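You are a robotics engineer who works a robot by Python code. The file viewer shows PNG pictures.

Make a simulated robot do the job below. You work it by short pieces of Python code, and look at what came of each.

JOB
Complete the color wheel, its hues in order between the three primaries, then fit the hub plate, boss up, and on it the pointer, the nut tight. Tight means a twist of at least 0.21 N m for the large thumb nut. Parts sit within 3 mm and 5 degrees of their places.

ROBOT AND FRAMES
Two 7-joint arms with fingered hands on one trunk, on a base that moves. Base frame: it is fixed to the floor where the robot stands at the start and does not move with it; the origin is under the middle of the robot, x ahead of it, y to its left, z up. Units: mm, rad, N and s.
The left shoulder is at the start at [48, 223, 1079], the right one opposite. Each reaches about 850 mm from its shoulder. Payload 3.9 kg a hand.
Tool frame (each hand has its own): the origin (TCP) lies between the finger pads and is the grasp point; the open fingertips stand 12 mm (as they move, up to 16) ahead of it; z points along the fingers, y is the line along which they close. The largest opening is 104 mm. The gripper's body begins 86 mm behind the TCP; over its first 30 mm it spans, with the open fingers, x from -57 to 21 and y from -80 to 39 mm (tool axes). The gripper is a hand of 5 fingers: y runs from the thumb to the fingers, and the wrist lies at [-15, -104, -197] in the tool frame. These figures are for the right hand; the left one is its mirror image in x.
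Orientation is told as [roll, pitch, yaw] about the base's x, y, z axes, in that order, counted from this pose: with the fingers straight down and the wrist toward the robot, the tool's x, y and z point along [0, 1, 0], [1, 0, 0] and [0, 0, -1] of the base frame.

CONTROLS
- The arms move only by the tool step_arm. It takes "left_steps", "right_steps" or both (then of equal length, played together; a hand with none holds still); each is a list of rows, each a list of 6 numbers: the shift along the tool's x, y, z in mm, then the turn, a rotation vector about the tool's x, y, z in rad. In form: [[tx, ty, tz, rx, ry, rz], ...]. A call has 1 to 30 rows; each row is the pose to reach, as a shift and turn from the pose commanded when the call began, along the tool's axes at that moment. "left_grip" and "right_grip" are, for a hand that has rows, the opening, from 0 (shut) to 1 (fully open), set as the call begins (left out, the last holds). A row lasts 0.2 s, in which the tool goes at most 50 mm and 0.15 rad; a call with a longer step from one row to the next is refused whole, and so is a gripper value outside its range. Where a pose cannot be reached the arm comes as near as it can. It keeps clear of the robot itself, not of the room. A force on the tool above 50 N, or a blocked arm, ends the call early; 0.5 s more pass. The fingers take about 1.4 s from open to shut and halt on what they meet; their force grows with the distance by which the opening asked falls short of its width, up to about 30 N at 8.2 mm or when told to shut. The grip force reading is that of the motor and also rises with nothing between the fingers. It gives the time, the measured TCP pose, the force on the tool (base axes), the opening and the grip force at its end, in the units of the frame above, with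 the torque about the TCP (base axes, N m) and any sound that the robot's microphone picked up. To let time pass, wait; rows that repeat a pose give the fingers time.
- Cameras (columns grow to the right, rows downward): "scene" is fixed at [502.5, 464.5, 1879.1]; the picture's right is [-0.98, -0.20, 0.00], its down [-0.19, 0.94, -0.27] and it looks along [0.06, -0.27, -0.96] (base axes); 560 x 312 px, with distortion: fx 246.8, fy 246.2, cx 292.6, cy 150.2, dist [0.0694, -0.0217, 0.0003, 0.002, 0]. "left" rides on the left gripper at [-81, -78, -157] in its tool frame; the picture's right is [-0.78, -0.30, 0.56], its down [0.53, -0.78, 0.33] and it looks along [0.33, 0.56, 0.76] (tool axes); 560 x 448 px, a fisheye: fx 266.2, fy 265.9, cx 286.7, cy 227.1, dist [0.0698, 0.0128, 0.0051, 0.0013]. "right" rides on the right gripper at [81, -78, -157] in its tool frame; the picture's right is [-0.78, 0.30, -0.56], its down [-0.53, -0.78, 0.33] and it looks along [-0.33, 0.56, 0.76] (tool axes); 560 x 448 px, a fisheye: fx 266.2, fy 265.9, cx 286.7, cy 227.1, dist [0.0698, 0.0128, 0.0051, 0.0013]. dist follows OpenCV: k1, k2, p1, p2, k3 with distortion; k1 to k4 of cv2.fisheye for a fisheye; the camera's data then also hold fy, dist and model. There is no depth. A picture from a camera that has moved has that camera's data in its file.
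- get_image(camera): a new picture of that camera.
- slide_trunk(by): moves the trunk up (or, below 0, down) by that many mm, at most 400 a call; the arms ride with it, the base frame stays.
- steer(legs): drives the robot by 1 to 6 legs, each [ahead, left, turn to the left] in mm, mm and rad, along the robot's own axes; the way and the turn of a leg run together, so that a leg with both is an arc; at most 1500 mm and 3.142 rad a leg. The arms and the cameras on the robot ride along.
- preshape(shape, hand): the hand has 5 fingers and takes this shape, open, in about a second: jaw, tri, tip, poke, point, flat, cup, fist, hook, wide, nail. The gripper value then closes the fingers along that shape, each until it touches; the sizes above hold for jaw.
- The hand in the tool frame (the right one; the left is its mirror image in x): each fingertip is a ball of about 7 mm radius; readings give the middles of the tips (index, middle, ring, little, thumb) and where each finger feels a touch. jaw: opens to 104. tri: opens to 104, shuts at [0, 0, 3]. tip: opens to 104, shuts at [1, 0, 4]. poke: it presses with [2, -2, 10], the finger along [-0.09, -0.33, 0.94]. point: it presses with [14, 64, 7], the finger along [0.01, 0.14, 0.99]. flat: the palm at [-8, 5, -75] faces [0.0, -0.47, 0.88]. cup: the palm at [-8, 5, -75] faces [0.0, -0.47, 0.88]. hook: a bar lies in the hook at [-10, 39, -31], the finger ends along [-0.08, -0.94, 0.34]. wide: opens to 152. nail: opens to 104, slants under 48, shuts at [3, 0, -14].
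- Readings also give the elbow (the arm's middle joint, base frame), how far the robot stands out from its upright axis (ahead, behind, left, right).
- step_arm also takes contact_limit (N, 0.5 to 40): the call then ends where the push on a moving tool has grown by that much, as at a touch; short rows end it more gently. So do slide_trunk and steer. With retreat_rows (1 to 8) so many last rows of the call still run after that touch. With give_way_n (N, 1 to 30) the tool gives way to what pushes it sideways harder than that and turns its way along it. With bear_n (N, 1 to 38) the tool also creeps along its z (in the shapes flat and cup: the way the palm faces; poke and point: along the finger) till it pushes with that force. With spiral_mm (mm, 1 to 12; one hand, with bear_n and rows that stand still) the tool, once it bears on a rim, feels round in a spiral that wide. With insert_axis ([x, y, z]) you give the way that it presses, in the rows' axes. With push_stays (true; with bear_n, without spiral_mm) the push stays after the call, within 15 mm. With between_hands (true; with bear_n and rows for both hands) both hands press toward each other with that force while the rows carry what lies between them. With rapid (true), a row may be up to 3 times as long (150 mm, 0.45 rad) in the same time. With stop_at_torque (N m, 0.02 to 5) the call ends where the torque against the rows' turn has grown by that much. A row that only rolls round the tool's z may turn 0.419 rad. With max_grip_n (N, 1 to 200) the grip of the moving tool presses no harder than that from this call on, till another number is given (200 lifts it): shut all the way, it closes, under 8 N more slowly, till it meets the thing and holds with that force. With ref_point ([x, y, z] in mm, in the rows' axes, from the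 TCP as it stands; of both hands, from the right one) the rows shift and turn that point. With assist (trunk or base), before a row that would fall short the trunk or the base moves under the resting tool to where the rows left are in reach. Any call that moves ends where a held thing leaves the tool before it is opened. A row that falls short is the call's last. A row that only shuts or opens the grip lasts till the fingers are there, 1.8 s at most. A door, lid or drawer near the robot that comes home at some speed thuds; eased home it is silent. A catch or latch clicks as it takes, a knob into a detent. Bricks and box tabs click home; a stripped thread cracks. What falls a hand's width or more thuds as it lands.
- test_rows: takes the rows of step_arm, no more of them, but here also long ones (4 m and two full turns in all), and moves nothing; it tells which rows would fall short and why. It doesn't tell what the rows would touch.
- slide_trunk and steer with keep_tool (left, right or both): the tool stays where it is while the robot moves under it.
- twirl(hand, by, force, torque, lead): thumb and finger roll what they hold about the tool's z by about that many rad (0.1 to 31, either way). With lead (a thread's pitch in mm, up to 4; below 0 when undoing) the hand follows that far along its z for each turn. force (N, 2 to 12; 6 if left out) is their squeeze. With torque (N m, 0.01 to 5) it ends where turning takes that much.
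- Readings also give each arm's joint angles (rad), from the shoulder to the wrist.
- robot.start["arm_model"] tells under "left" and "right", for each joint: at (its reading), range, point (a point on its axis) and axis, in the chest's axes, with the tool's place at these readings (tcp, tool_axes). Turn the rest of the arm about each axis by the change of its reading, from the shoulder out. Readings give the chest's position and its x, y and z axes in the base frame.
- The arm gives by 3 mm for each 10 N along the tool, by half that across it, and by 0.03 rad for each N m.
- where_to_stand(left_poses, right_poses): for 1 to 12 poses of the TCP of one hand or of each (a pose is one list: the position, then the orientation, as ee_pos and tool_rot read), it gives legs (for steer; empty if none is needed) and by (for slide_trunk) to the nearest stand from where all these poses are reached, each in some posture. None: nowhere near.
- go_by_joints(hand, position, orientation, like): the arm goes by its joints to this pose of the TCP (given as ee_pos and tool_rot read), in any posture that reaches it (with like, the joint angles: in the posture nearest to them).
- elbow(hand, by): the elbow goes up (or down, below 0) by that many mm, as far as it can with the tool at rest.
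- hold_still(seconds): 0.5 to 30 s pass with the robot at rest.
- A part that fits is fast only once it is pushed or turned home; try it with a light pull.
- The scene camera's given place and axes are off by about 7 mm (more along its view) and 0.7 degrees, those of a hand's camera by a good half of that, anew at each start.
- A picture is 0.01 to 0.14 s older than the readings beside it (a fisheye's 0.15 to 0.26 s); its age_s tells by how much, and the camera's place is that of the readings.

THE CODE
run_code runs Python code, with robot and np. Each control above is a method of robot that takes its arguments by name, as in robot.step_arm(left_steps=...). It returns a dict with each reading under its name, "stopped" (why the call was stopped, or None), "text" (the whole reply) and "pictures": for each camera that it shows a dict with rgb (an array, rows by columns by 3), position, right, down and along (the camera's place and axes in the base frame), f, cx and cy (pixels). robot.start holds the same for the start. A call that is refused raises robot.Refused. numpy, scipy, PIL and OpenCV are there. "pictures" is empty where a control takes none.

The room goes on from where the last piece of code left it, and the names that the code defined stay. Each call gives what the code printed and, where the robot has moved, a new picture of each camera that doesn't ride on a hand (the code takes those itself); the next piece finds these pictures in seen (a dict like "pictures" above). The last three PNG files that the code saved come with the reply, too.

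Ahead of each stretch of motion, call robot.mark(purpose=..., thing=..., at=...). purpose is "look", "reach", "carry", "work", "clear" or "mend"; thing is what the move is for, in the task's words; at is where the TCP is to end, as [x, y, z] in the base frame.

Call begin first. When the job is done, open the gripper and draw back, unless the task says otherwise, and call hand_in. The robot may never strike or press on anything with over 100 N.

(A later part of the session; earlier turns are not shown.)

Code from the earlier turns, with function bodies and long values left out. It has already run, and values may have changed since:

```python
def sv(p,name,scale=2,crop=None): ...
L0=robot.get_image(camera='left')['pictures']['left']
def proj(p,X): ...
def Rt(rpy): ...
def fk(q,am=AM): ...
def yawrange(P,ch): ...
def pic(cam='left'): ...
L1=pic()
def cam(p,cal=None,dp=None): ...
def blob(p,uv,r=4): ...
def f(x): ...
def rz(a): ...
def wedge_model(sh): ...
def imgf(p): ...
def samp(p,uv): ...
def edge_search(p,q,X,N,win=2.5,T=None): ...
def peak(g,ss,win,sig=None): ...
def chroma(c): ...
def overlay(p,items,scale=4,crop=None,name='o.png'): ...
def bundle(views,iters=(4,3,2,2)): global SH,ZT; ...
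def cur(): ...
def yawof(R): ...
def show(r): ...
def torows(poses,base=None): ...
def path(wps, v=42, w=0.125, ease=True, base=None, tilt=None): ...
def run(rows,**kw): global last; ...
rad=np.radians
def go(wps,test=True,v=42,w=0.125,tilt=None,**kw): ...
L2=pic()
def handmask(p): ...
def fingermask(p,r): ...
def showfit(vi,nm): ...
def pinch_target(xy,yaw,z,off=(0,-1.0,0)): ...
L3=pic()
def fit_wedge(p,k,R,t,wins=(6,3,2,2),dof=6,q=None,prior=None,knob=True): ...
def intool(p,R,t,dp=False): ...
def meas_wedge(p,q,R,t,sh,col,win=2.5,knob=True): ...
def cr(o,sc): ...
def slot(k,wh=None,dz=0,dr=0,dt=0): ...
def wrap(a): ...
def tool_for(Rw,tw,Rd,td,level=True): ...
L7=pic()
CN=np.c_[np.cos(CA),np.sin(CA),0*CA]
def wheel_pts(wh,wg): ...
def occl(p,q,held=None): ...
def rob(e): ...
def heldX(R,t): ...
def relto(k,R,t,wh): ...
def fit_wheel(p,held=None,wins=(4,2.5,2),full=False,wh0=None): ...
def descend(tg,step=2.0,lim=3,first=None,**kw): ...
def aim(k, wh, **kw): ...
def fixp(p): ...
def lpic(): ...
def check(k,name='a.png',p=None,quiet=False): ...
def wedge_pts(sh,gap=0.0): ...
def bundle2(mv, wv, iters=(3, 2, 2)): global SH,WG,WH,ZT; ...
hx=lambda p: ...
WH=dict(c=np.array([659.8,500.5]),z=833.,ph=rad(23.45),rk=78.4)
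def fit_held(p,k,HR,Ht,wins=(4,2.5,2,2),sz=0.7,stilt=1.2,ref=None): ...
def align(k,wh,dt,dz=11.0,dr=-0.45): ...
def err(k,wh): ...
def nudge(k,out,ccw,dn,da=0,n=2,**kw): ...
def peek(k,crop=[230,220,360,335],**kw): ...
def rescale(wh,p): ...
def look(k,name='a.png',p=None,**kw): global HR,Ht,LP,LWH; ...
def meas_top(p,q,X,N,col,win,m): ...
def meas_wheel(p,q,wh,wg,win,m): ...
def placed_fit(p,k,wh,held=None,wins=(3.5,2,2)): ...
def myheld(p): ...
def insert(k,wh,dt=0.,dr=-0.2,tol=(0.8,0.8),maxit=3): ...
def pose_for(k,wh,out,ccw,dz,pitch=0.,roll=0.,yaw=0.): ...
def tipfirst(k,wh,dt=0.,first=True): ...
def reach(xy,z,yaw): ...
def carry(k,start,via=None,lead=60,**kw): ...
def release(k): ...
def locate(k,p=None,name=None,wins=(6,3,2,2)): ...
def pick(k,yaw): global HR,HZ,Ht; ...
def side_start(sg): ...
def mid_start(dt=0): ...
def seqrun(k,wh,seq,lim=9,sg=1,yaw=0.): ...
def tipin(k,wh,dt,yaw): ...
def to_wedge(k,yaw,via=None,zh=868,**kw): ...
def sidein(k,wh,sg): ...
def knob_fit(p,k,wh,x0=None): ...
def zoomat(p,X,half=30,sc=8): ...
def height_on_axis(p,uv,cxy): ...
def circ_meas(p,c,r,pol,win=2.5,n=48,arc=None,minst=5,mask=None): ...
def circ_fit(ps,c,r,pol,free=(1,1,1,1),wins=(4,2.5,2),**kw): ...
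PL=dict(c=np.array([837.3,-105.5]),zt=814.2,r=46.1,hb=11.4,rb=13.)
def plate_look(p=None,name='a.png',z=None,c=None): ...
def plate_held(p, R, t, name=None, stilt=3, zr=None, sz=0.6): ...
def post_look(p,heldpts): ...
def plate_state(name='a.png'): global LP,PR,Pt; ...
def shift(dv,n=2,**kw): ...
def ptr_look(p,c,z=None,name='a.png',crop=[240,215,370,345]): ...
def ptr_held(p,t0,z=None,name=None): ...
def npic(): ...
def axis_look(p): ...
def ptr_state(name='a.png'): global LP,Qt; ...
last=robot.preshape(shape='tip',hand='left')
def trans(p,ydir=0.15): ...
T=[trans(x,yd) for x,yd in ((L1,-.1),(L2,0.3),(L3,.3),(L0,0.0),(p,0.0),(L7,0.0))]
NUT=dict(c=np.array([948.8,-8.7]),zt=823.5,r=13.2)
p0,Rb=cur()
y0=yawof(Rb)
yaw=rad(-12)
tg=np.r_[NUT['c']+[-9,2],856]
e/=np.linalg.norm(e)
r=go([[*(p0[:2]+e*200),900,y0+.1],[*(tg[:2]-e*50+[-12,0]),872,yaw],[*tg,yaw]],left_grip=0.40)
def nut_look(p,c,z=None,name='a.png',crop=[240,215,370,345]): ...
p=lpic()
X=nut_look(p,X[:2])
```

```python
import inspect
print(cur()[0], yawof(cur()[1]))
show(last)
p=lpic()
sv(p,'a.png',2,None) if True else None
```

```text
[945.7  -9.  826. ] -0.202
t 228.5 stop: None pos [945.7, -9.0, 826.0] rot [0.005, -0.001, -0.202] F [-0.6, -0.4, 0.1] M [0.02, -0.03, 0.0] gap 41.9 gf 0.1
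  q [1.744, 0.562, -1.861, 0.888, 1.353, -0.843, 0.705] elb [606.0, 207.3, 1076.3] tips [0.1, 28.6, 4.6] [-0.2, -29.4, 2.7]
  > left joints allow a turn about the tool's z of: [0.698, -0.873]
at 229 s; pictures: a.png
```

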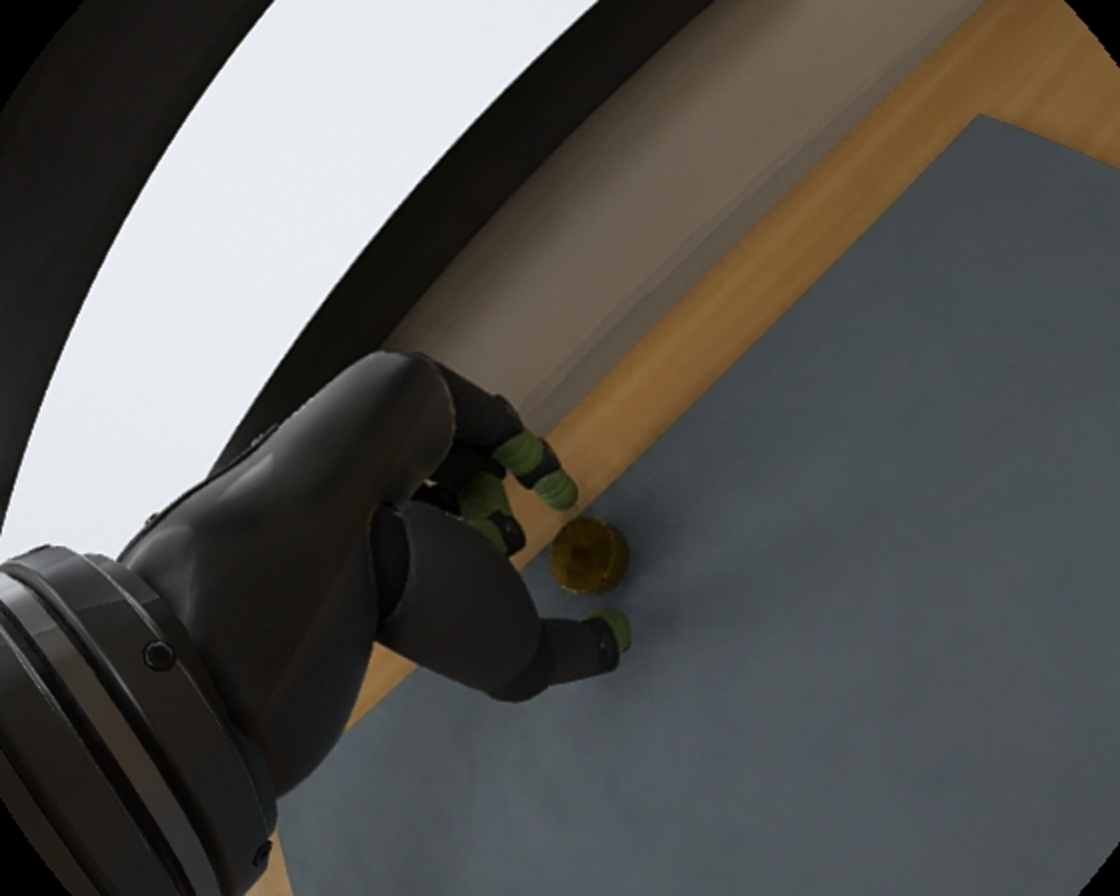

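```python
X=nut_look(p,X[:2])
p0,Rb=cur()
robot.mark(purpose='reach',thing='thumb nut',at=[946.5,-9.2,823.4])
d=Rb@np.array([0,0.8,2.6])
r=shift(d,2,contact_limit=4)
r=run([[0,0,0,0,0,0]],left_grip=0,max_grip_n=11)
p=lpic(); sv(p,'b.png',6,[230,200,390,360])
```

```text
nut rim [947.6  -9.6 823.3  13.2] 27 0.73 hole [946.6  -9.2 823.3   4. ] 17 0.89 in tool [-0.   0.9  2.7]
t 229.3 stop: None pos [946.8, -8.0, 824.6] rot [0.005, 0.001, -0.203] F [0.1, 0.6, -0.2] M [0.04, 0.0, 0.02] gap 41.9 gf 0.0
  q [1.738, 0.557, -1.857, 0.88, 1.354, -0.84, 0.698] elb [608.0, 209.4, 1078.3] tips [0.1, 28.6, 4.6] [-0.2, -29.4, 2.7]
  > left joints allow a turn about the tool's z of: [0.698, -0.873]
t 231.1 stop: None pos [946.7, -7.5, 824.2] rot [0.005, 0.001, -0.203] F [-0.5, -0.1, -0.2] M [0.01, -0.02, 0.0] gap 22.0 gf 10.9
  q [1.738, 0.559, -1.859, 0.88, 1.354, -0.84, 0.7] elb [608.0, 209.4, 1078.3] tips [-0.3, 17.0, 3.9] [0.2, -19.8, 2.9]
  > left_mean force: [-0.19, -0.1, 0.11]
  > left_touch: [[0.8, 12.8, 4.1], -, -, -, [-0.8, -14.3, 3.0]]
  > left joints allow a turn about the tool's z of: [0.698, -0.873]
at 231 s; pictures: scene, a.png, b.png
```

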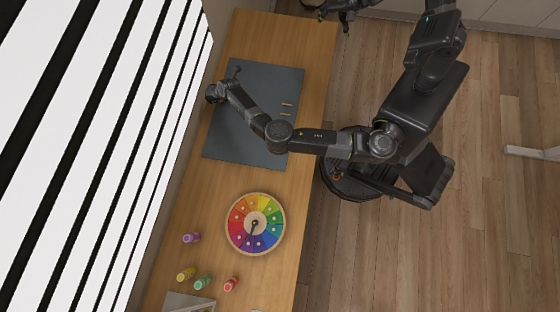

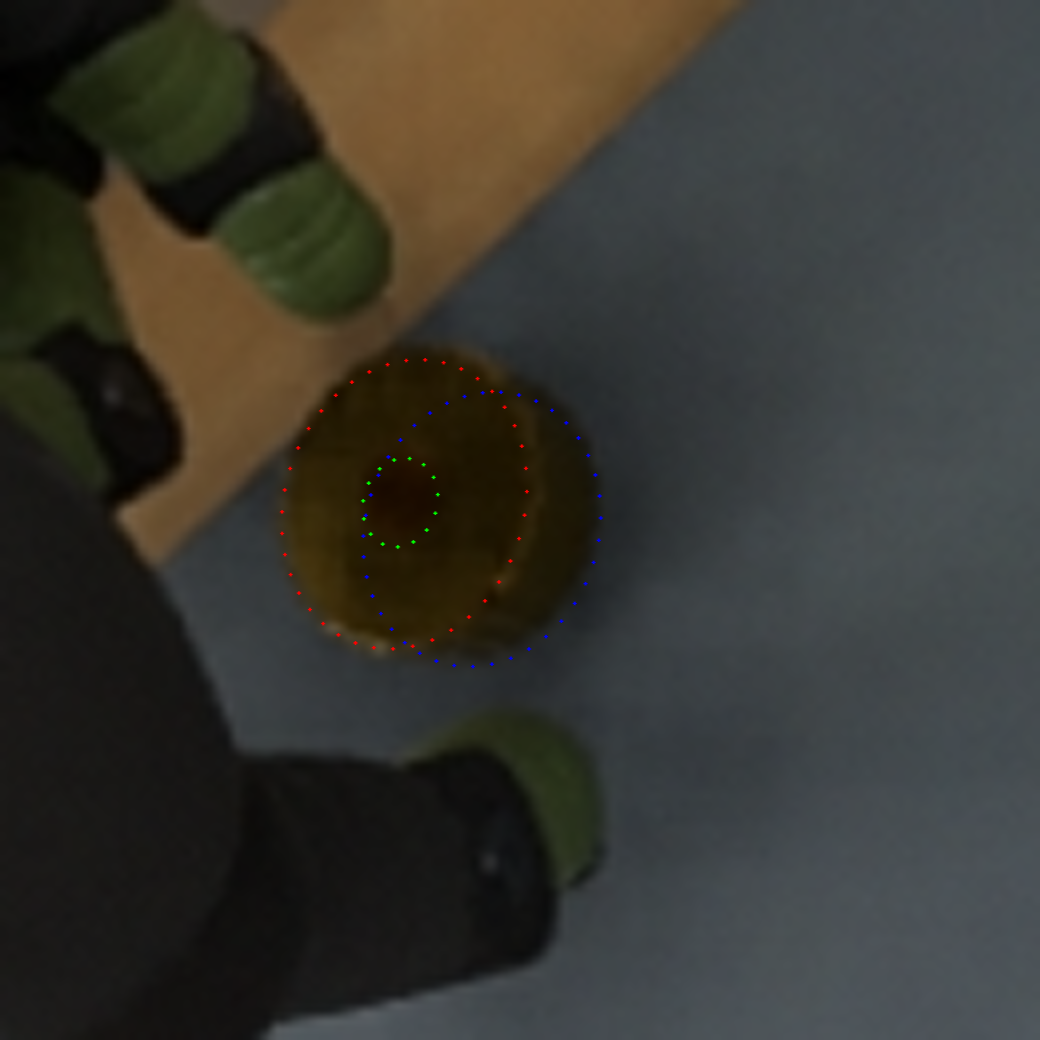

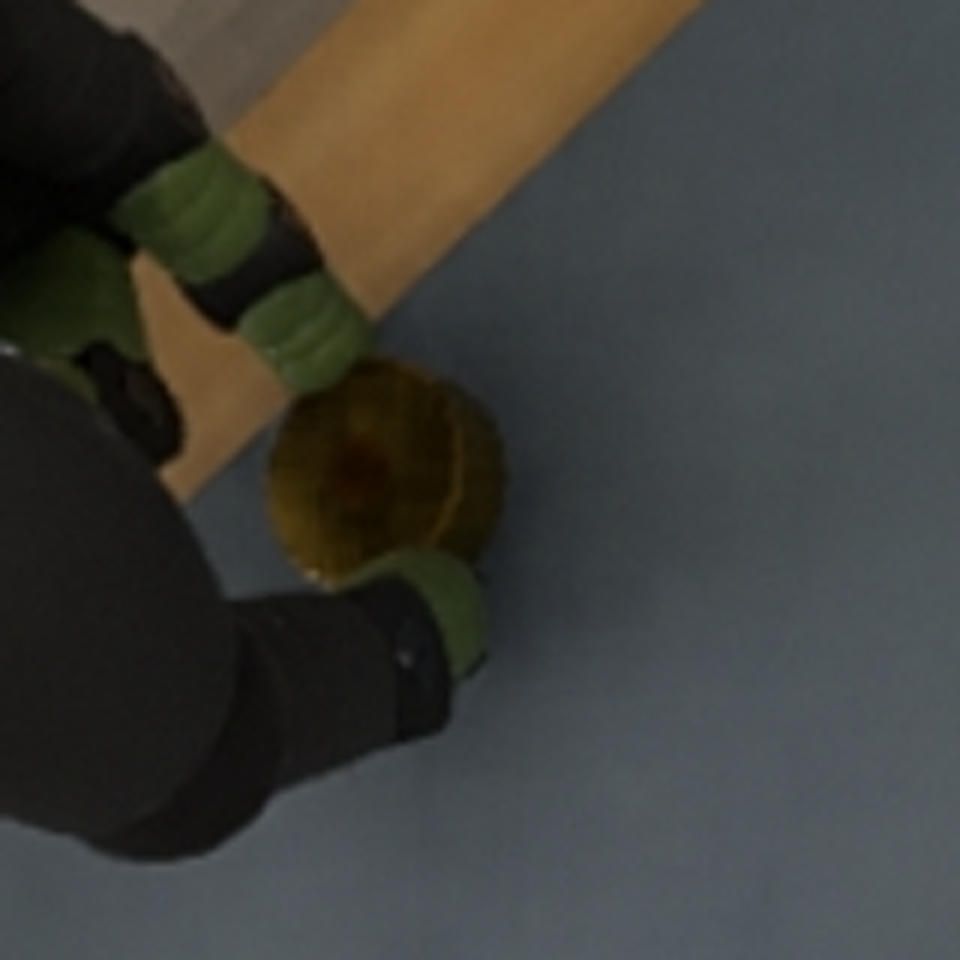

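```python
print(NUT, PL, WH)
X=nut_look(p,X[:2])
print(p['tcp'],p['rpy'])
```

```text
{'c': array([948.8,  -8.7]), 'zt': 823.5, 'r': 13.2} {'c': array([ 837.3, -105.5]), 'zt': 814.2, 'r': 46.1, 'hb': 11.4, 'rb': 13.0} {'c': array([661. , 499.2]), 'z': 833.2, 'ph': np.float64(0.40404372183668724), 'rk': 77.9}
nut rim [946.2  -8.  823.7  13.2] 13 0.45 hole [945.8  -8.1 823.7   4. ] 18 1.05 in tool [-0.8 -0.7  0.5]
[946.7  -7.5 824.2] [ 0.005  0.001 -0.203]
at 231 s; pictures: a.png
```

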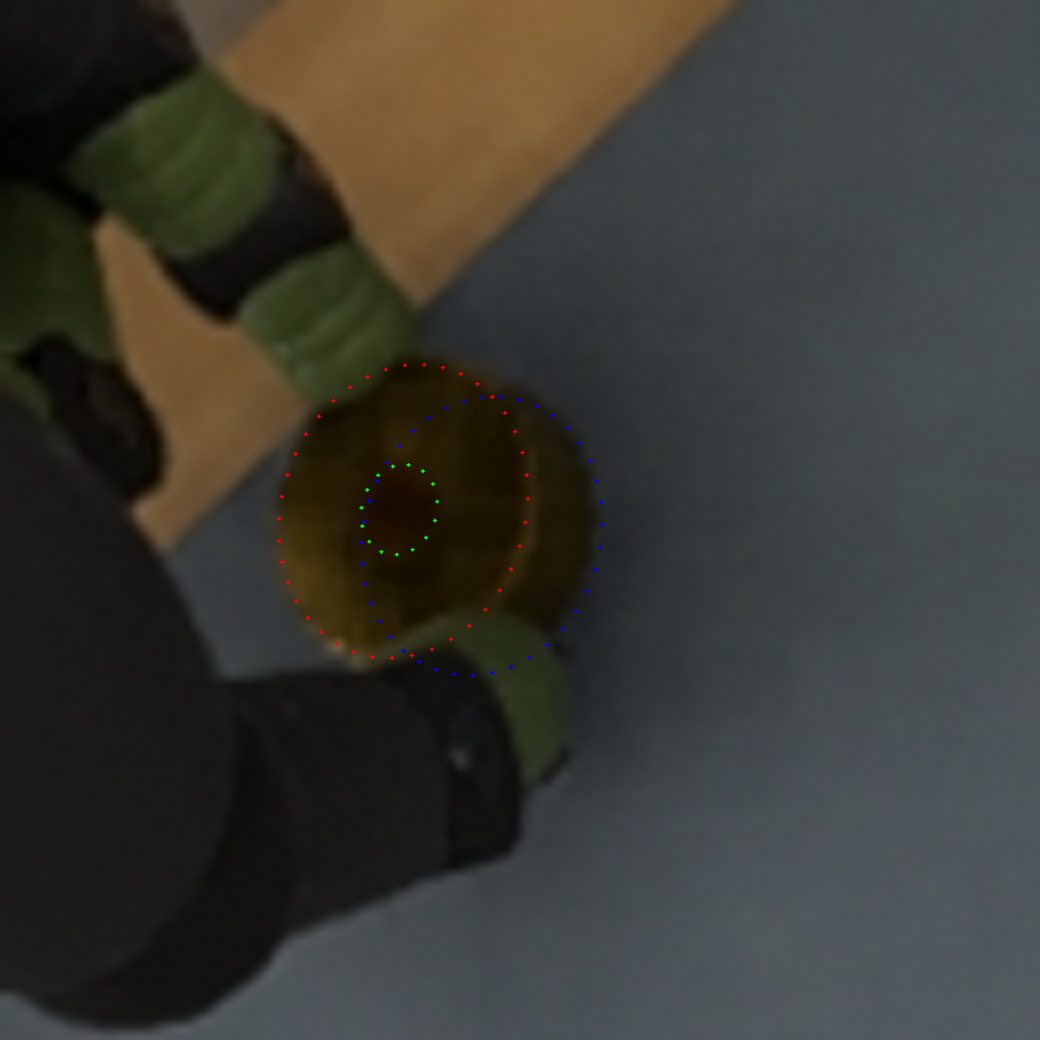

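```python
C=np.array([661.3,499.3])
for yaw in (0.4,0.2,0,-0.2,-0.4,-0.6,-0.8,-1.0,-1.2,-1.4):
    rows=torows([(np.array([930,10,880.]),Rt([0,0,-0.2])),(np.r_[C,895],Rt([0,0,-0.3])),(np.r_[C,872],Rt([0,0,yaw]))])
    print(yaw,robot.test_rows(left_steps=rows)['text'][:260])
p_hold=p
```

```text
0.4 every row is in reach
left fingertips at the last pose, as now bent (base frame): [[678.0, 507.0, 866.0], [657.0, 507.0, 924.0], [647.0, 520.0, 931.0], [641.0, 530.0, 937.0], [644.0, 492.0, 867.0]]
0.2 every row is in reach
left fingertips at the last pose, as now bent (base frame): [[679.0, 503.0, 866.0], [658.0, 508.0, 924.0], [651.0, 522.0, 931.0], [648.0, 534.0, 937.0], [643.0, 496.0, 867.0]]
0 every row is in reach
left fingertips at the last pose, as now bent (base frame): [[680.0, 500.0, 866.0], [660.0, 508.0, 924.0], [656.0, 524.0, 931.0], [655.0, 536.0, 937.0], [643.0, 500.0, 867.0]]
-0.2 every row is in reach
left fingertips at the last pose, as now bent (base frame): [[679.0, 497.0, 866.0], [661.0, 509.0, 924.0], [661.0, 525.0, 931.0], [662.0, 537.0, 937.0], [643.0, 504.0, 867.0]]
-0.4 every row is in reach
left fingertips at the last pose, as now bent (base frame): [[678.0, 493.0, 866.0], [663.0, 509.0, 924.0], [666.0, 525.0, 931.0], [669.0, 537.0, 937.0], [644.0, 508.0, 867.0]]
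-0.6 every row is in reach
left fingertips at the last pose, as now bent (base frame): [[677.0, 491.0, 866.0], [665.0, 509.0, 924.0], [670.0, 524.0, 931.0], [676.0, 535.0, 937.0], [646.0, 511.0, 867.0]]
-0.8 every row is in reach
left fingertips at the last pose, as now bent (base frame): [[674.0, 488.0, 866.0], [666.0, 508.0, 924.0], [675.0, 522.0, 931.0], [683.0, 531.0, 937.0], [649.0, 515.0, 867.0]]
-1.0 every row is in reach
left fingertips at the last pose, as now bent (base frame): [[672.0, 486.0, 866.0], [668.0, 507.0, 924.0], [679.0, 519.0, 931.0], [689.0, 526.0, 937.0], [652.0, 517.0, 867.0]]
-1.2 every row is in reach
left fingertips at the last pose, as now bent (base frame): [[669.0, 484.0, 866.0], [669.0, 506.0, 924.0], [682.0, 515.0, 931.0], [693.0, 521.0, 937.0], [655.0, 519.0, 867.0]]
-1.4 every row is in reach
left fingertips at the last pose, as now bent (base frame): [[665.0, 483.0, 866.0], [670.0, 505.0, 924.0], [685.0, 511.0, 931.0], [697.0, 514.0, 937.0], [659.0, 520.0, 867.0]]
at 231 s; pictures: scene
```

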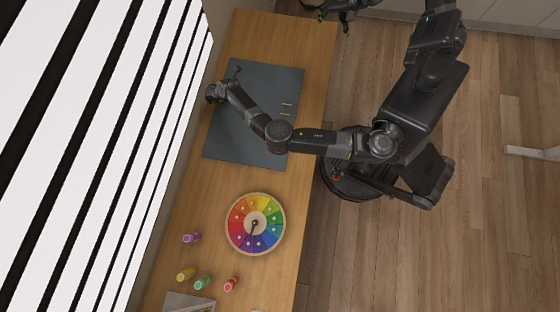

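```python
p0,Rb=cur()
NT=np.array([-0.8,-0.5,0.5])
yw=-0.25
tg=np.r_[C,0]-Rt([0,0,yw])@np.r_[NT[:2],0]; tg[2]=894
robot.mark(purpose='carry',thing='thumb nut',at=tg.round(1).tolist())
r=go([[p0[0]-1,p0[1],p0[2]+22,-0.203],[905,70,895,-0.21],[760,340,915,-0.24],[tg[0]+6,tg[1]-10,906,yw],[*tg,yw]])
p=lpic(); sv(p,'b.png',2,None)
wh,pc=axis_look(p)
```

```text
t 235.6 stop: None pos [664.9, 500.2, 892.1] rot [-0.003, -0.004, -0.248] F [1.5, 0.4, 0.0] M [0.01, -0.03, -0.01] gap 22.4 gf 11.2
  q [2.197, 2.101, -1.696, 1.637, 1.541, -1.265, -0.318] elb [277.4, 500.1, 1002.0] tips [-1.3, 17.5, 4.4] [0.2, -19.8, 2.9]
  > left_touch: [[0.3, 14.0, 4.3], -, -, -, [-1.4, -13.8, 3.2]]
  > left joints allow a turn about the tool's z of: [1.745, -2.094]
wheel [661.82 498.51] 833.4 22.92 259 0.83 knob shift [[0.4, 0.9], [0.6, 0.5], [0.5, 0.6], [0.2, 0.2], [-0.1, -0.1], [0.6, -0.4], [-0.3, 0.1]]
plate centre [663.08 499.14 837.49  46.1 ] 53 0.29
at 236 s; pictures: scene, b.png
```

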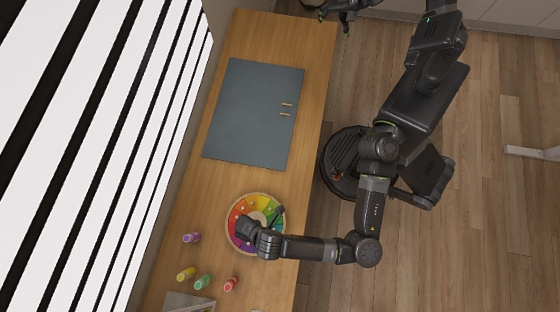

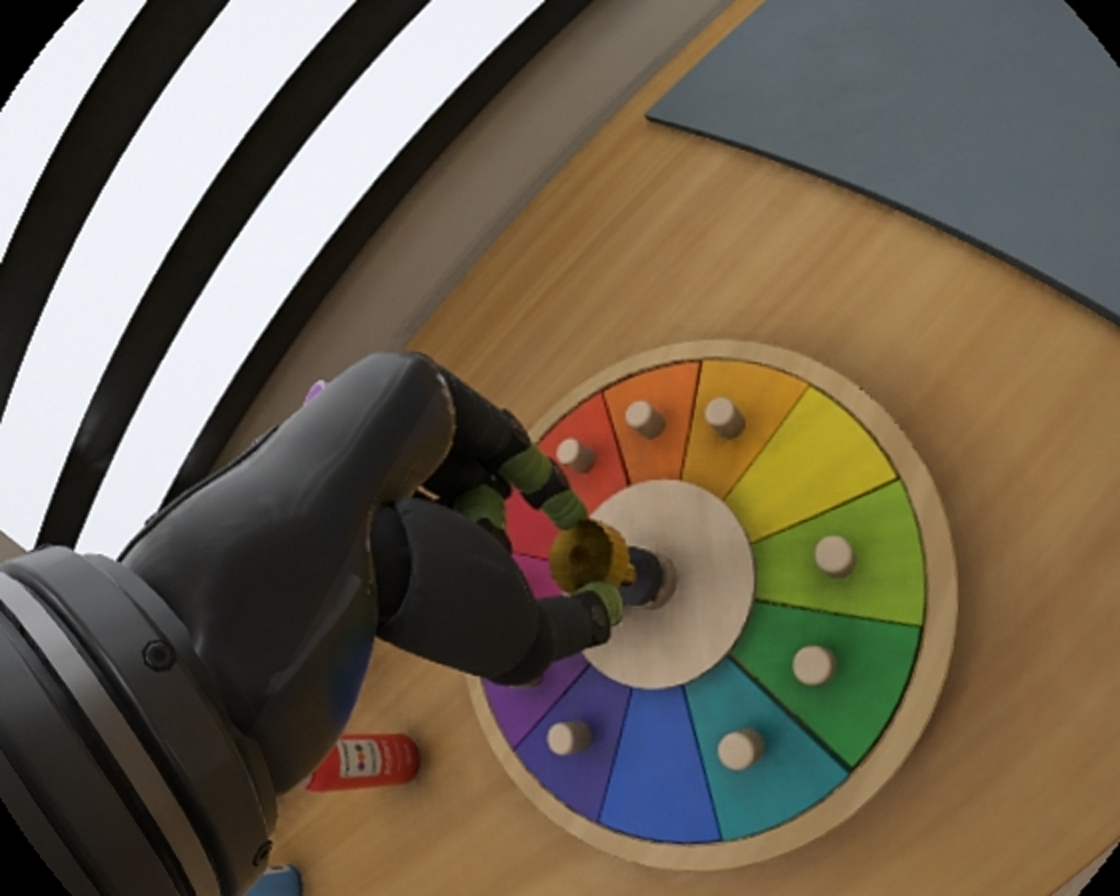

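```python
p0,Rb=cur()
Rp=Rt(p['rpy'])
ntop=p['tcp']+Rp@NT
X=nut_look(p,ntop[:2],z=ntop[2],name='c.png')
q=cam(p)
ax=pc[:2]
els=[(proj(q,ntop+CN[::3]*13.2),(255,0,0)),(proj(q,ntop-[0,0,13.3]+CN[::3]*13.2),(0,0,255)),(proj(q,ntop+CN[::8]*4.05),(0,255,0)),
     (proj(q,np.r_[ax,855.4+.4]+CN[::3]*12),(255,255,0)),(proj(q,np.r_[ax,855.4+.4]+CN[::8]*4),(0,255,255)),(proj(q,np.r_[ax,837.4]+CN[::3]*13),(255,0,255)),(proj(q,np.r_[ax,837.4]+CN*46.1),(255,0,255))]
overlay(p,els,10,crop=[262,245,352,325],name='a.png')
sv(p,'b.png',10,[262,245,352,325])
print(ntop,pc)
```

```text
nut rim [664.3 499.6 891.6  13.2] 14 0.36 hole [664.7 499.5 891.6   4. ] 23 0.9 in tool [-0.7 -0.   0.5]
[664.2204909  499.54526842 891.60040623] [663.08427171 499.1431928  837.48765653]
at 236 s; pictures: c.png, a.png, b.png
```

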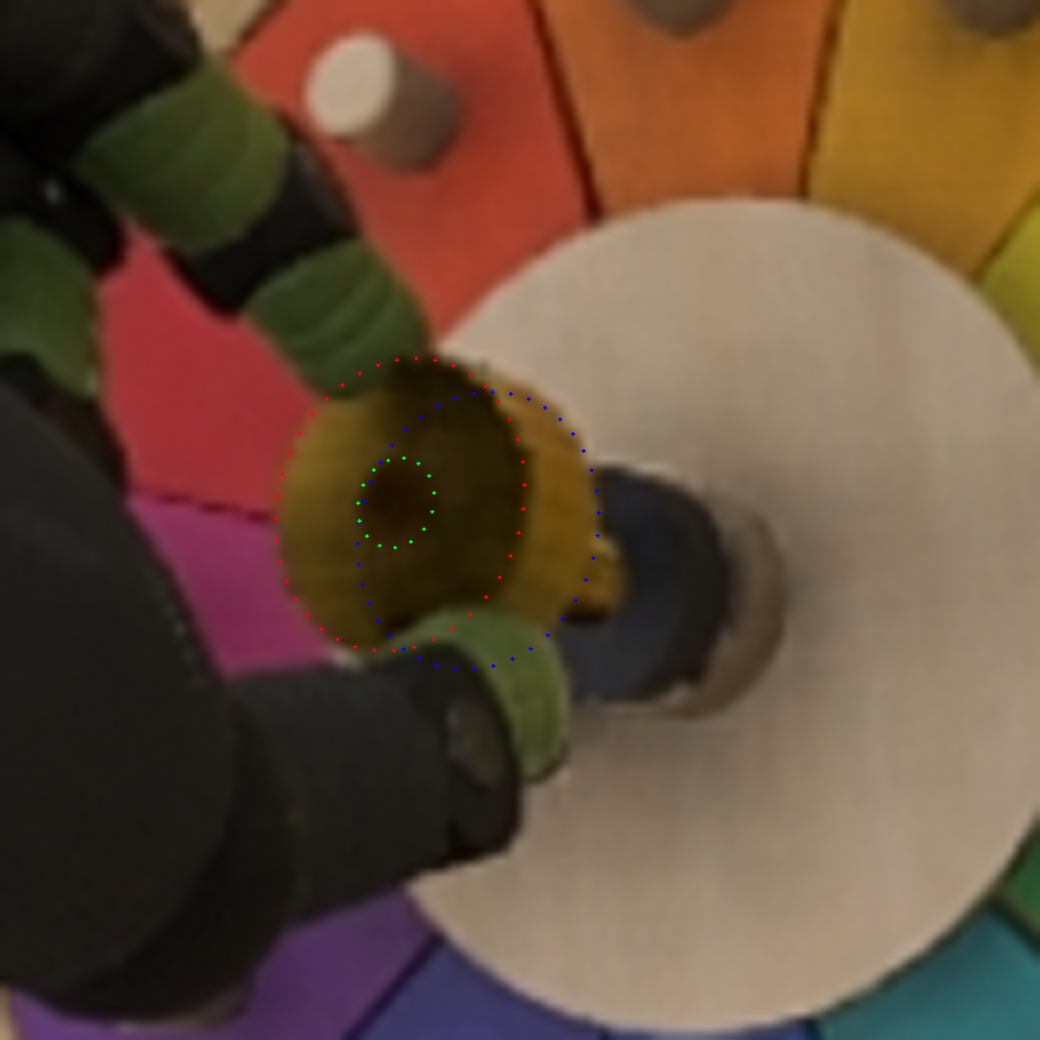

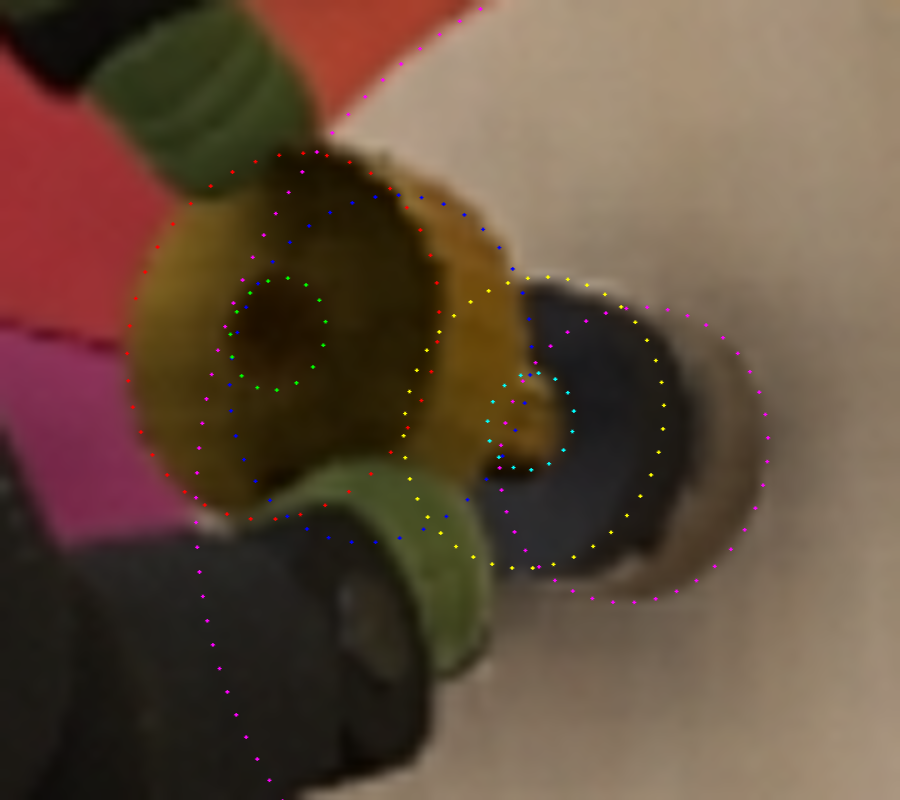

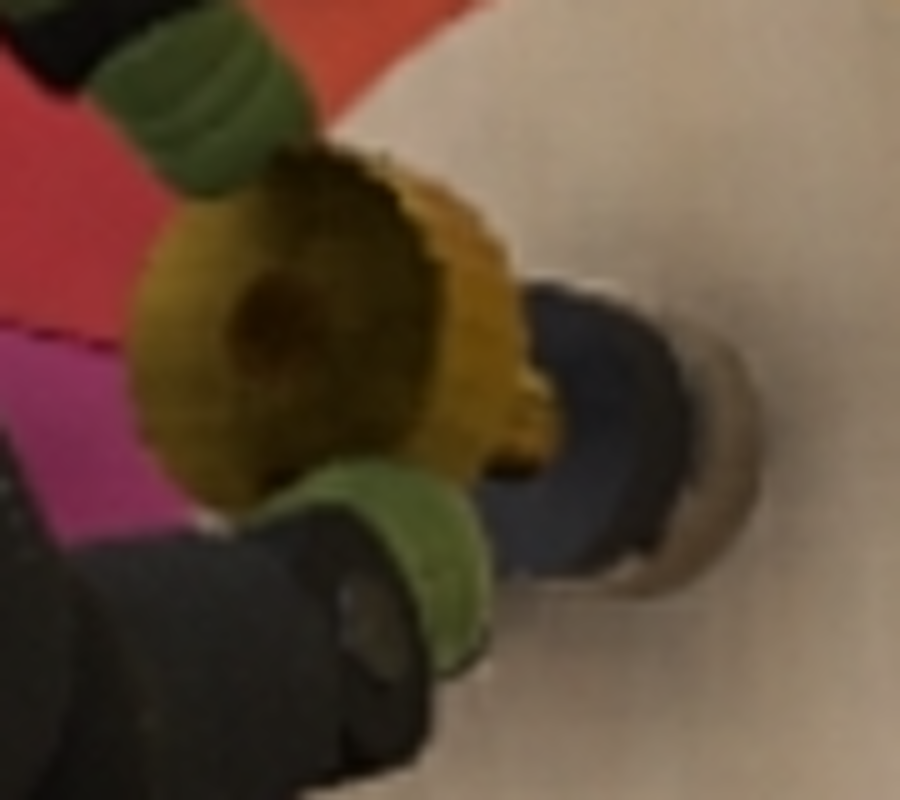

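```python
ps=[p]+[lpic() for _ in range(3)]
avg=np.mean([a['rgb'].astype(float) for a in ps],0)
pa=dict(ps[-1]);pa['rgb']=avg.astype(np.uint8)
pe=dict(pa);pe['rgb']=np.clip(255*(avg/255)**0.6*1.25,0,255).astype(np.uint8)
sv(pe,'b.png',18,[295,262,345,312])
print(q['position'] if isinstance(q,dict) else q)
for z in (837.4,848.6,855.6,869.7):
    print(z,proj(q,np.r_[ax,z][None]).round(1), proj(q,np.r_[ax+[1,0],z][None]).round(1),proj(q,np.r_[ax+[0,1],z][None]).round(1))
```

```text
[ 570.81741981  440.8229097  1045.92616204]
837.4 [[324.6 289.9]] [[323.9 289. ]] [[323.7 290.6]]
848.6 [[318.6 288. ]] [[318.  287.1]] [[317.8 288.7]]
855.6 [[314.7 286.7]] [[314.  285.8]] [[313.8 287.5]]
869.7 [[306.  283.8]] [[305.3 282.9]] [[305.1 284.7]]
at 236 s; pictures: b.png
```

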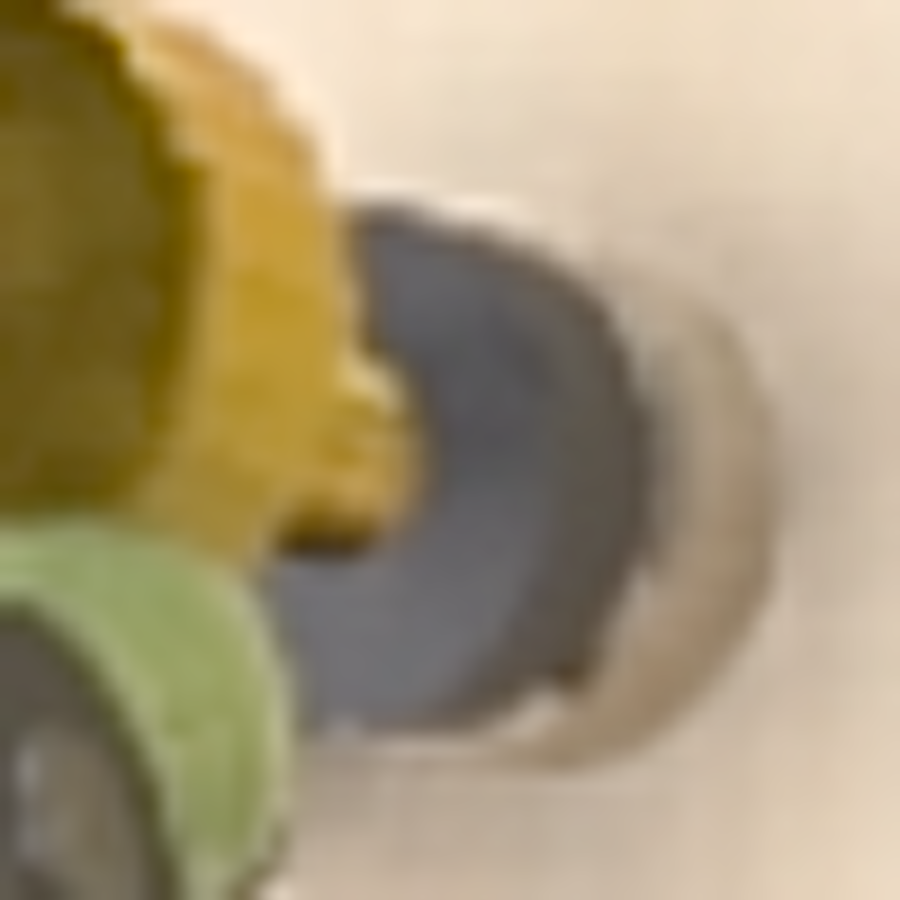

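```python
POST=np.array([663.3,499.55])
p0,Rb=cur()
d=np.r_[POST-np.array([664.3,499.55]),886.0-p0[2]]
robot.mark(purpose='carry',thing='thumb nut',at=(p0+d).round(1).tolist())
r=shift(d,3,contact_limit=2.5)
p=lpic()
wh,pc=axis_look(p)
Rp=Rt(p['rpy']);ntop=p['tcp']+Rp@np.array([-0.75,-0.3,0.5])
X=nut_look(p,ntop[:2],z=ntop[2],name='c.png')
print(ntop,pc)
```

```text
t 236.6 stop: None pos [662.7, 500.4, 885.7] rot [-0.005, -0.004, -0.248] F [0.0, 0.3, -1.0] M [0.0, 0.03, 0.04] gap 22.8 gf 11.1
  q [2.197, 2.11, -1.709, 1.641, 1.543, -1.251, -0.323] elb [277.6, 497.1, 998.9] tips [-0.4, 17.6, 4.2] [-1.6, -18.8, 3.1]
  > left_touch: [[-0.2, 12.9, 3.8], -, -, -, [-2.3, -14.4, 3.5]]
  > left joints allow a turn about the tool's z of: [1.745, -2.094]
wheel [659.11 498.54] 831.7 23.31 258 0.81 knob shift [[-0.4, 0.3], [-0.3, 0.2], [-0.3, 0.1], [-0.6, 0.4], [-0.4, 0.1], [0.0, -0.2], [-0.4, -0.2]]
plate centre [660.15 499.24 837.16  46.1 ] 54 0.63
nut rim [662.3 499.9 885.2  13.2] 14 0.38 hole [662.8 500.  885.2   4. ] 24 0.73 in tool [-0.4  0.1  0.5]
[662.22639439 499.74368348 885.20256021] [660.14867203 499.24467182 837.15951629]
at 237 s; pictures: scene, c.png
```

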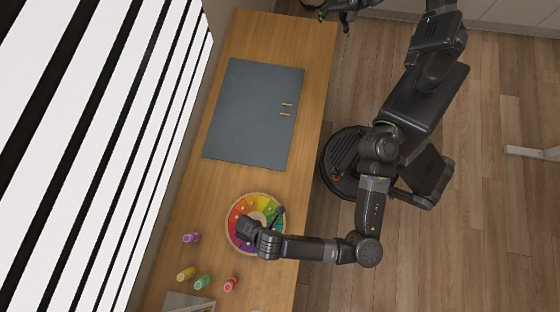

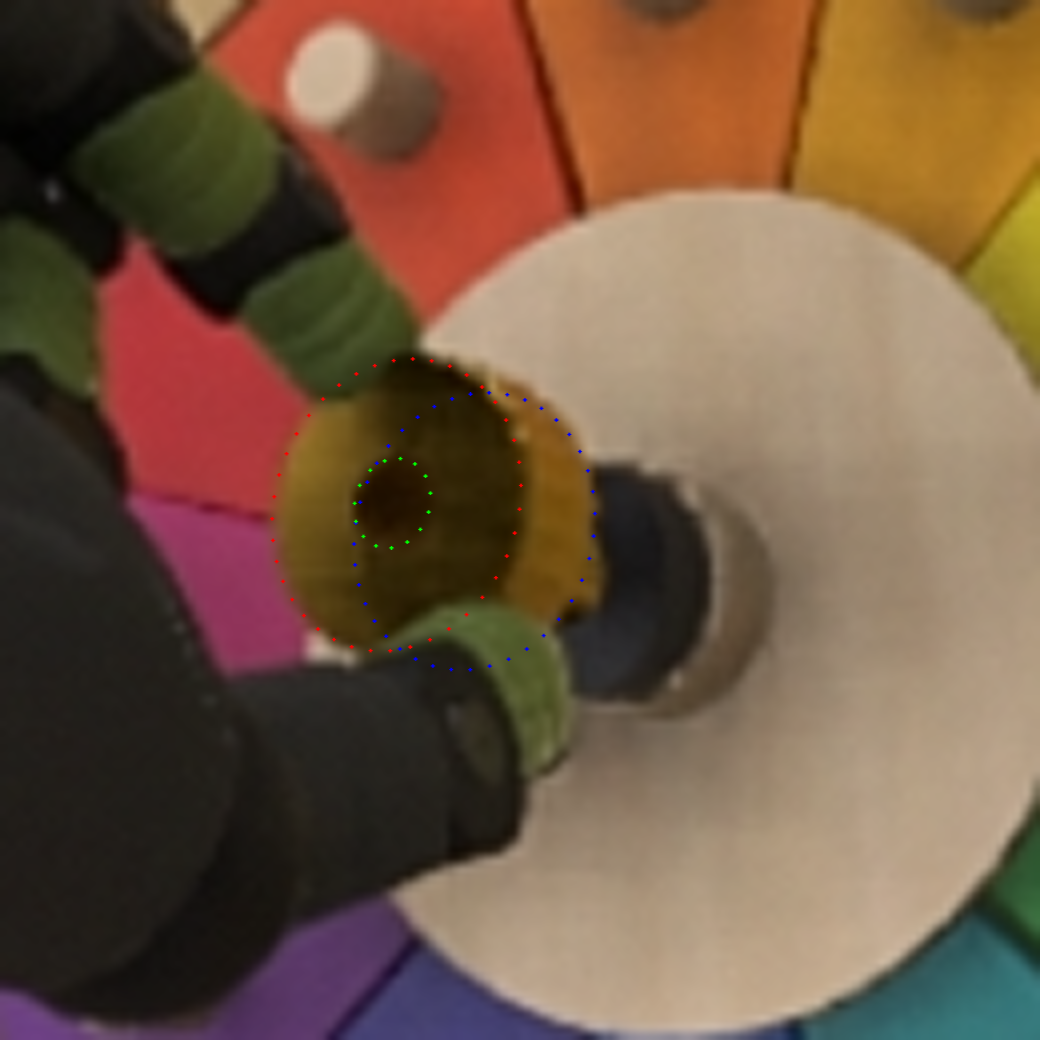

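```python
p2=p
def rel(p):
    wh,_,iw=fit_wheel(p,np.r_[WH['c'],837]+CN*48)
    x,n,rms=circ_fit([p],[*wh['c'],wh['z']+4.3],PL['r'],1,free=(1,1,0,0),wins=(4,2,2),n=72)
    x2,n2,rms2=circ_fit([p],x[:3],PL['r'],1,free=(1,1,1,0),wins=(2,2),n=72)
    Rp=Rt(p['rpy']);nt=p['tcp']+Rp@np.array([-0.75,-0.3,0.5])
    print('tcp',p['tcp'],'wheel',wh['c'].round(2),round(wh['z'],2),'plate',x[:3].round(2),rms,'plate free z',x2[:3].round(2),rms2,'| nut',nt.round(2),' plate-nut',(x[:2]-nt[:2]).round(2),(x2[:2]-nt[:2]).round(2),'wheel-nut',(wh['c']-nt[:2]).round(2))
    return wh,x
rel(ps[1]);rel(ps[2]);rel(p2)
ps2=[lpic() for _ in range(3)]
for a in ps2: rel(a)
avg=np.mean([a['rgb'].astype(float) for a in ps2],0)
pe=dict(ps2[-1]);pe['rgb']=np.clip(255*(avg/255)**0.6*1.25,0,255).astype(np.uint8)
sv(pe,'b.png',12,[270,245,345,320])
```

```text
tcp [664.9 500.2 892.1] wheel [662.1  498.41] 833.74 plate [662.93 499.05 838.04] 0.26 plate free z [662.99 499.09 837.84] 0.24 | nut [664.43 499.54 891.6 ]  plate-nut [-1.49 -0.49] [-1.44 -0.46] wheel-nut [-2.33 -1.13]
tcp [664.9 500.2 892.1] wheel [661.77 498.44] 833.43 plate [663.02 499.1  837.73] 0.25 plate free z [662.99 499.09 837.83] 0.24 | nut [664.43 499.54 891.6 ]  plate-nut [-1.41 -0.44] [-1.44 -0.45] wheel-nut [-2.66 -1.1 ]
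tcp [662.7 500.4 885.7] wheel [659.61 498.85] 831.73 plate [660.47 499.37 836.03] 0.32 plate free z [660.54 499.41 835.78] 0.3 | nut [662.23 499.74 885.2 ]  plate-nut [-1.76 -0.37] [-1.69 -0.34] wheel-nut [-2.62 -0.89]
tcp [662.7 500.4 885.7] wheel [659.58 498.85] 831.7 plate [660.48 499.37 836.  ] 0.32 plate free z [660.54 499.41 835.77] 0.3 | nut [662.23 499.74 885.2 ]  plate-nut [-1.75 -0.37] [-1.68 -0.34] wheel-nut [-2.64 -0.89]
tcp [662.7 500.4 885.7] wheel [659.59 498.85] 831.72 plate [660.47 499.37 836.02] 0.32 plate free z [660.55 499.41 835.76] 0.29 | nut [662.23 499.74 885.2 ]  plate-nut [-1.76 -0.38] [-1.68 -0.33] wheel-nut [-2.64 -0.89]
tcp [662.7 500.4 885.7] wheel [659.57 498.86] 831.68 plate [660.48 499.37 835.98] 0.32 plate free z [660.54 499.41 835.76] 0.3 | nut [662.23 499.74 885.2 ]  plate-nut [-1.75 -0.37] [-1.68 -0.34] wheel-nut [-2.65 -0.89]
at 237 s; pictures: b.png
```

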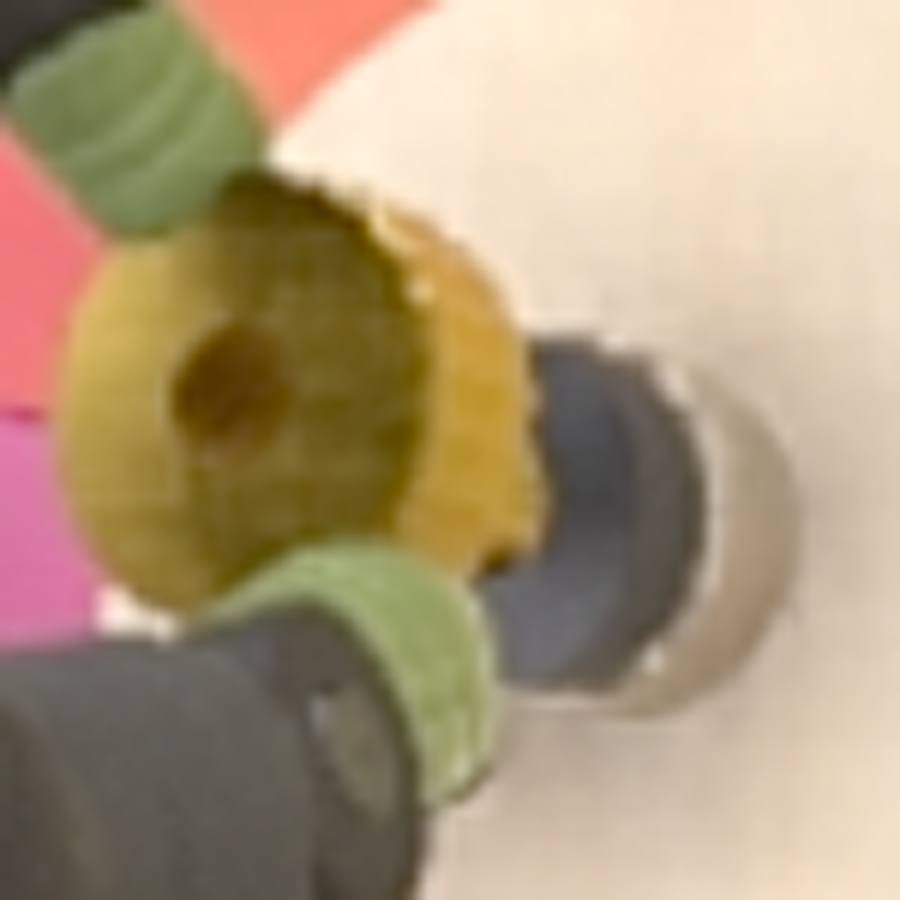

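```python
r=shift([-1.5,0.0,-1.6],2,contact_limit=2.5)
p=lpic(); wh,x=rel(p)
sv(p,'b.png',12,[270,245,345,320])
```

```text
t 237.5 stop: None pos [661.4, 500.6, 884.4] rot [-0.003, -0.004, -0.248] F [-0.7, -0.8, -0.8] M [0.0, 0.0, 0.03] gap 22.2 gf 11.3
  q [2.196, 2.117, -1.714, 1.646, 1.541, -1.246, -0.325] elb [275.1, 496.5, 999.6] tips [0.4, 17.8, 3.0] [-1.6, -18.8, 3.1]
  > left_touch: [[-0.3, 13.8, 3.7], -, -, -, [-2.0, -14.1, 2.3]]
  > left joints allow a turn about the tool's z of: [1.745, -2.094]
tcp [661.4 500.6 884.4] wheel [660.11 499.28] 833.56 plate [661.   499.79 837.86] 0.33 plate free z [661.09 499.85 837.55] 0.3 | nut [660.93 499.94 883.9 ]  plate-nut [ 0.07 -0.15] [ 0.16 -0.09] wheel-nut [-0.82 -0.66]
at 238 s; pictures: scene, b.png
```

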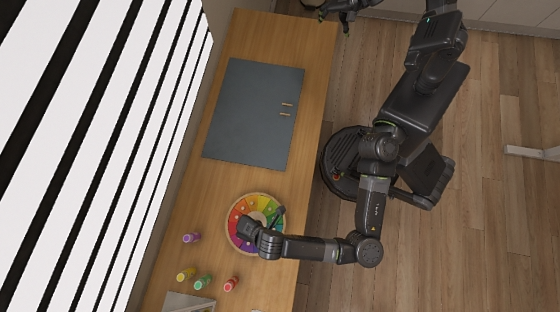

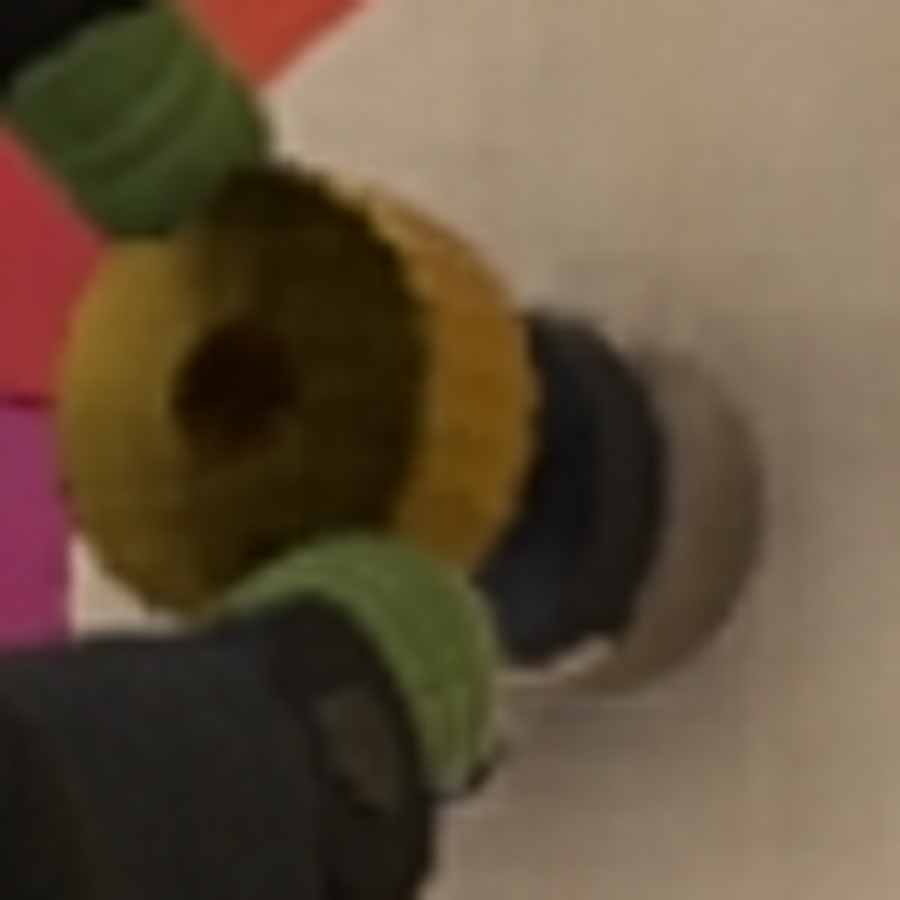

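```python
r=run([[0,0,0.8*(i+1),0,0,0] for i in range(10)],contact_limit=2.5)
p=lpic(); wh,x=rel(p)
sv(p,'b.png',12,[270,245,345,320])
```

```text
t 239.7 stop: None pos [661.6, 500.5, 876.6] rot [-0.005, -0.004, -0.248] F [-0.7, 0.1, -0.8] M [-0.02, -0.03, 0.02] gap 20.1 gf 10.8
  q [2.194, 2.124, -1.731, 1.648, 1.541, -1.225, -0.33] elb [272.4, 499.3, 999.2] tips [-0.8, 16.0, 4.1] [0.6, -19.7, 3.6]
  > left_touch: [[0.5, 12.7, 4.0], -, -, -, [-1.1, -14.6, 3.4]]
  > left joints allow a turn about the tool's z of: [1.745, -2.094]
tcp [661.6 500.5 876.6] wheel [660.89 498.86] 832.58 plate [661.88 499.4  836.88] 0.29 plate free z [661.91 499.41 836.8 ] 0.28 | nut [661.13 499.84 876.1 ]  plate-nut [ 0.75 -0.45] [ 0.78 -0.43] wheel-nut [-0.24 -0.99]
at 240 s; pictures: scene, b.png
```

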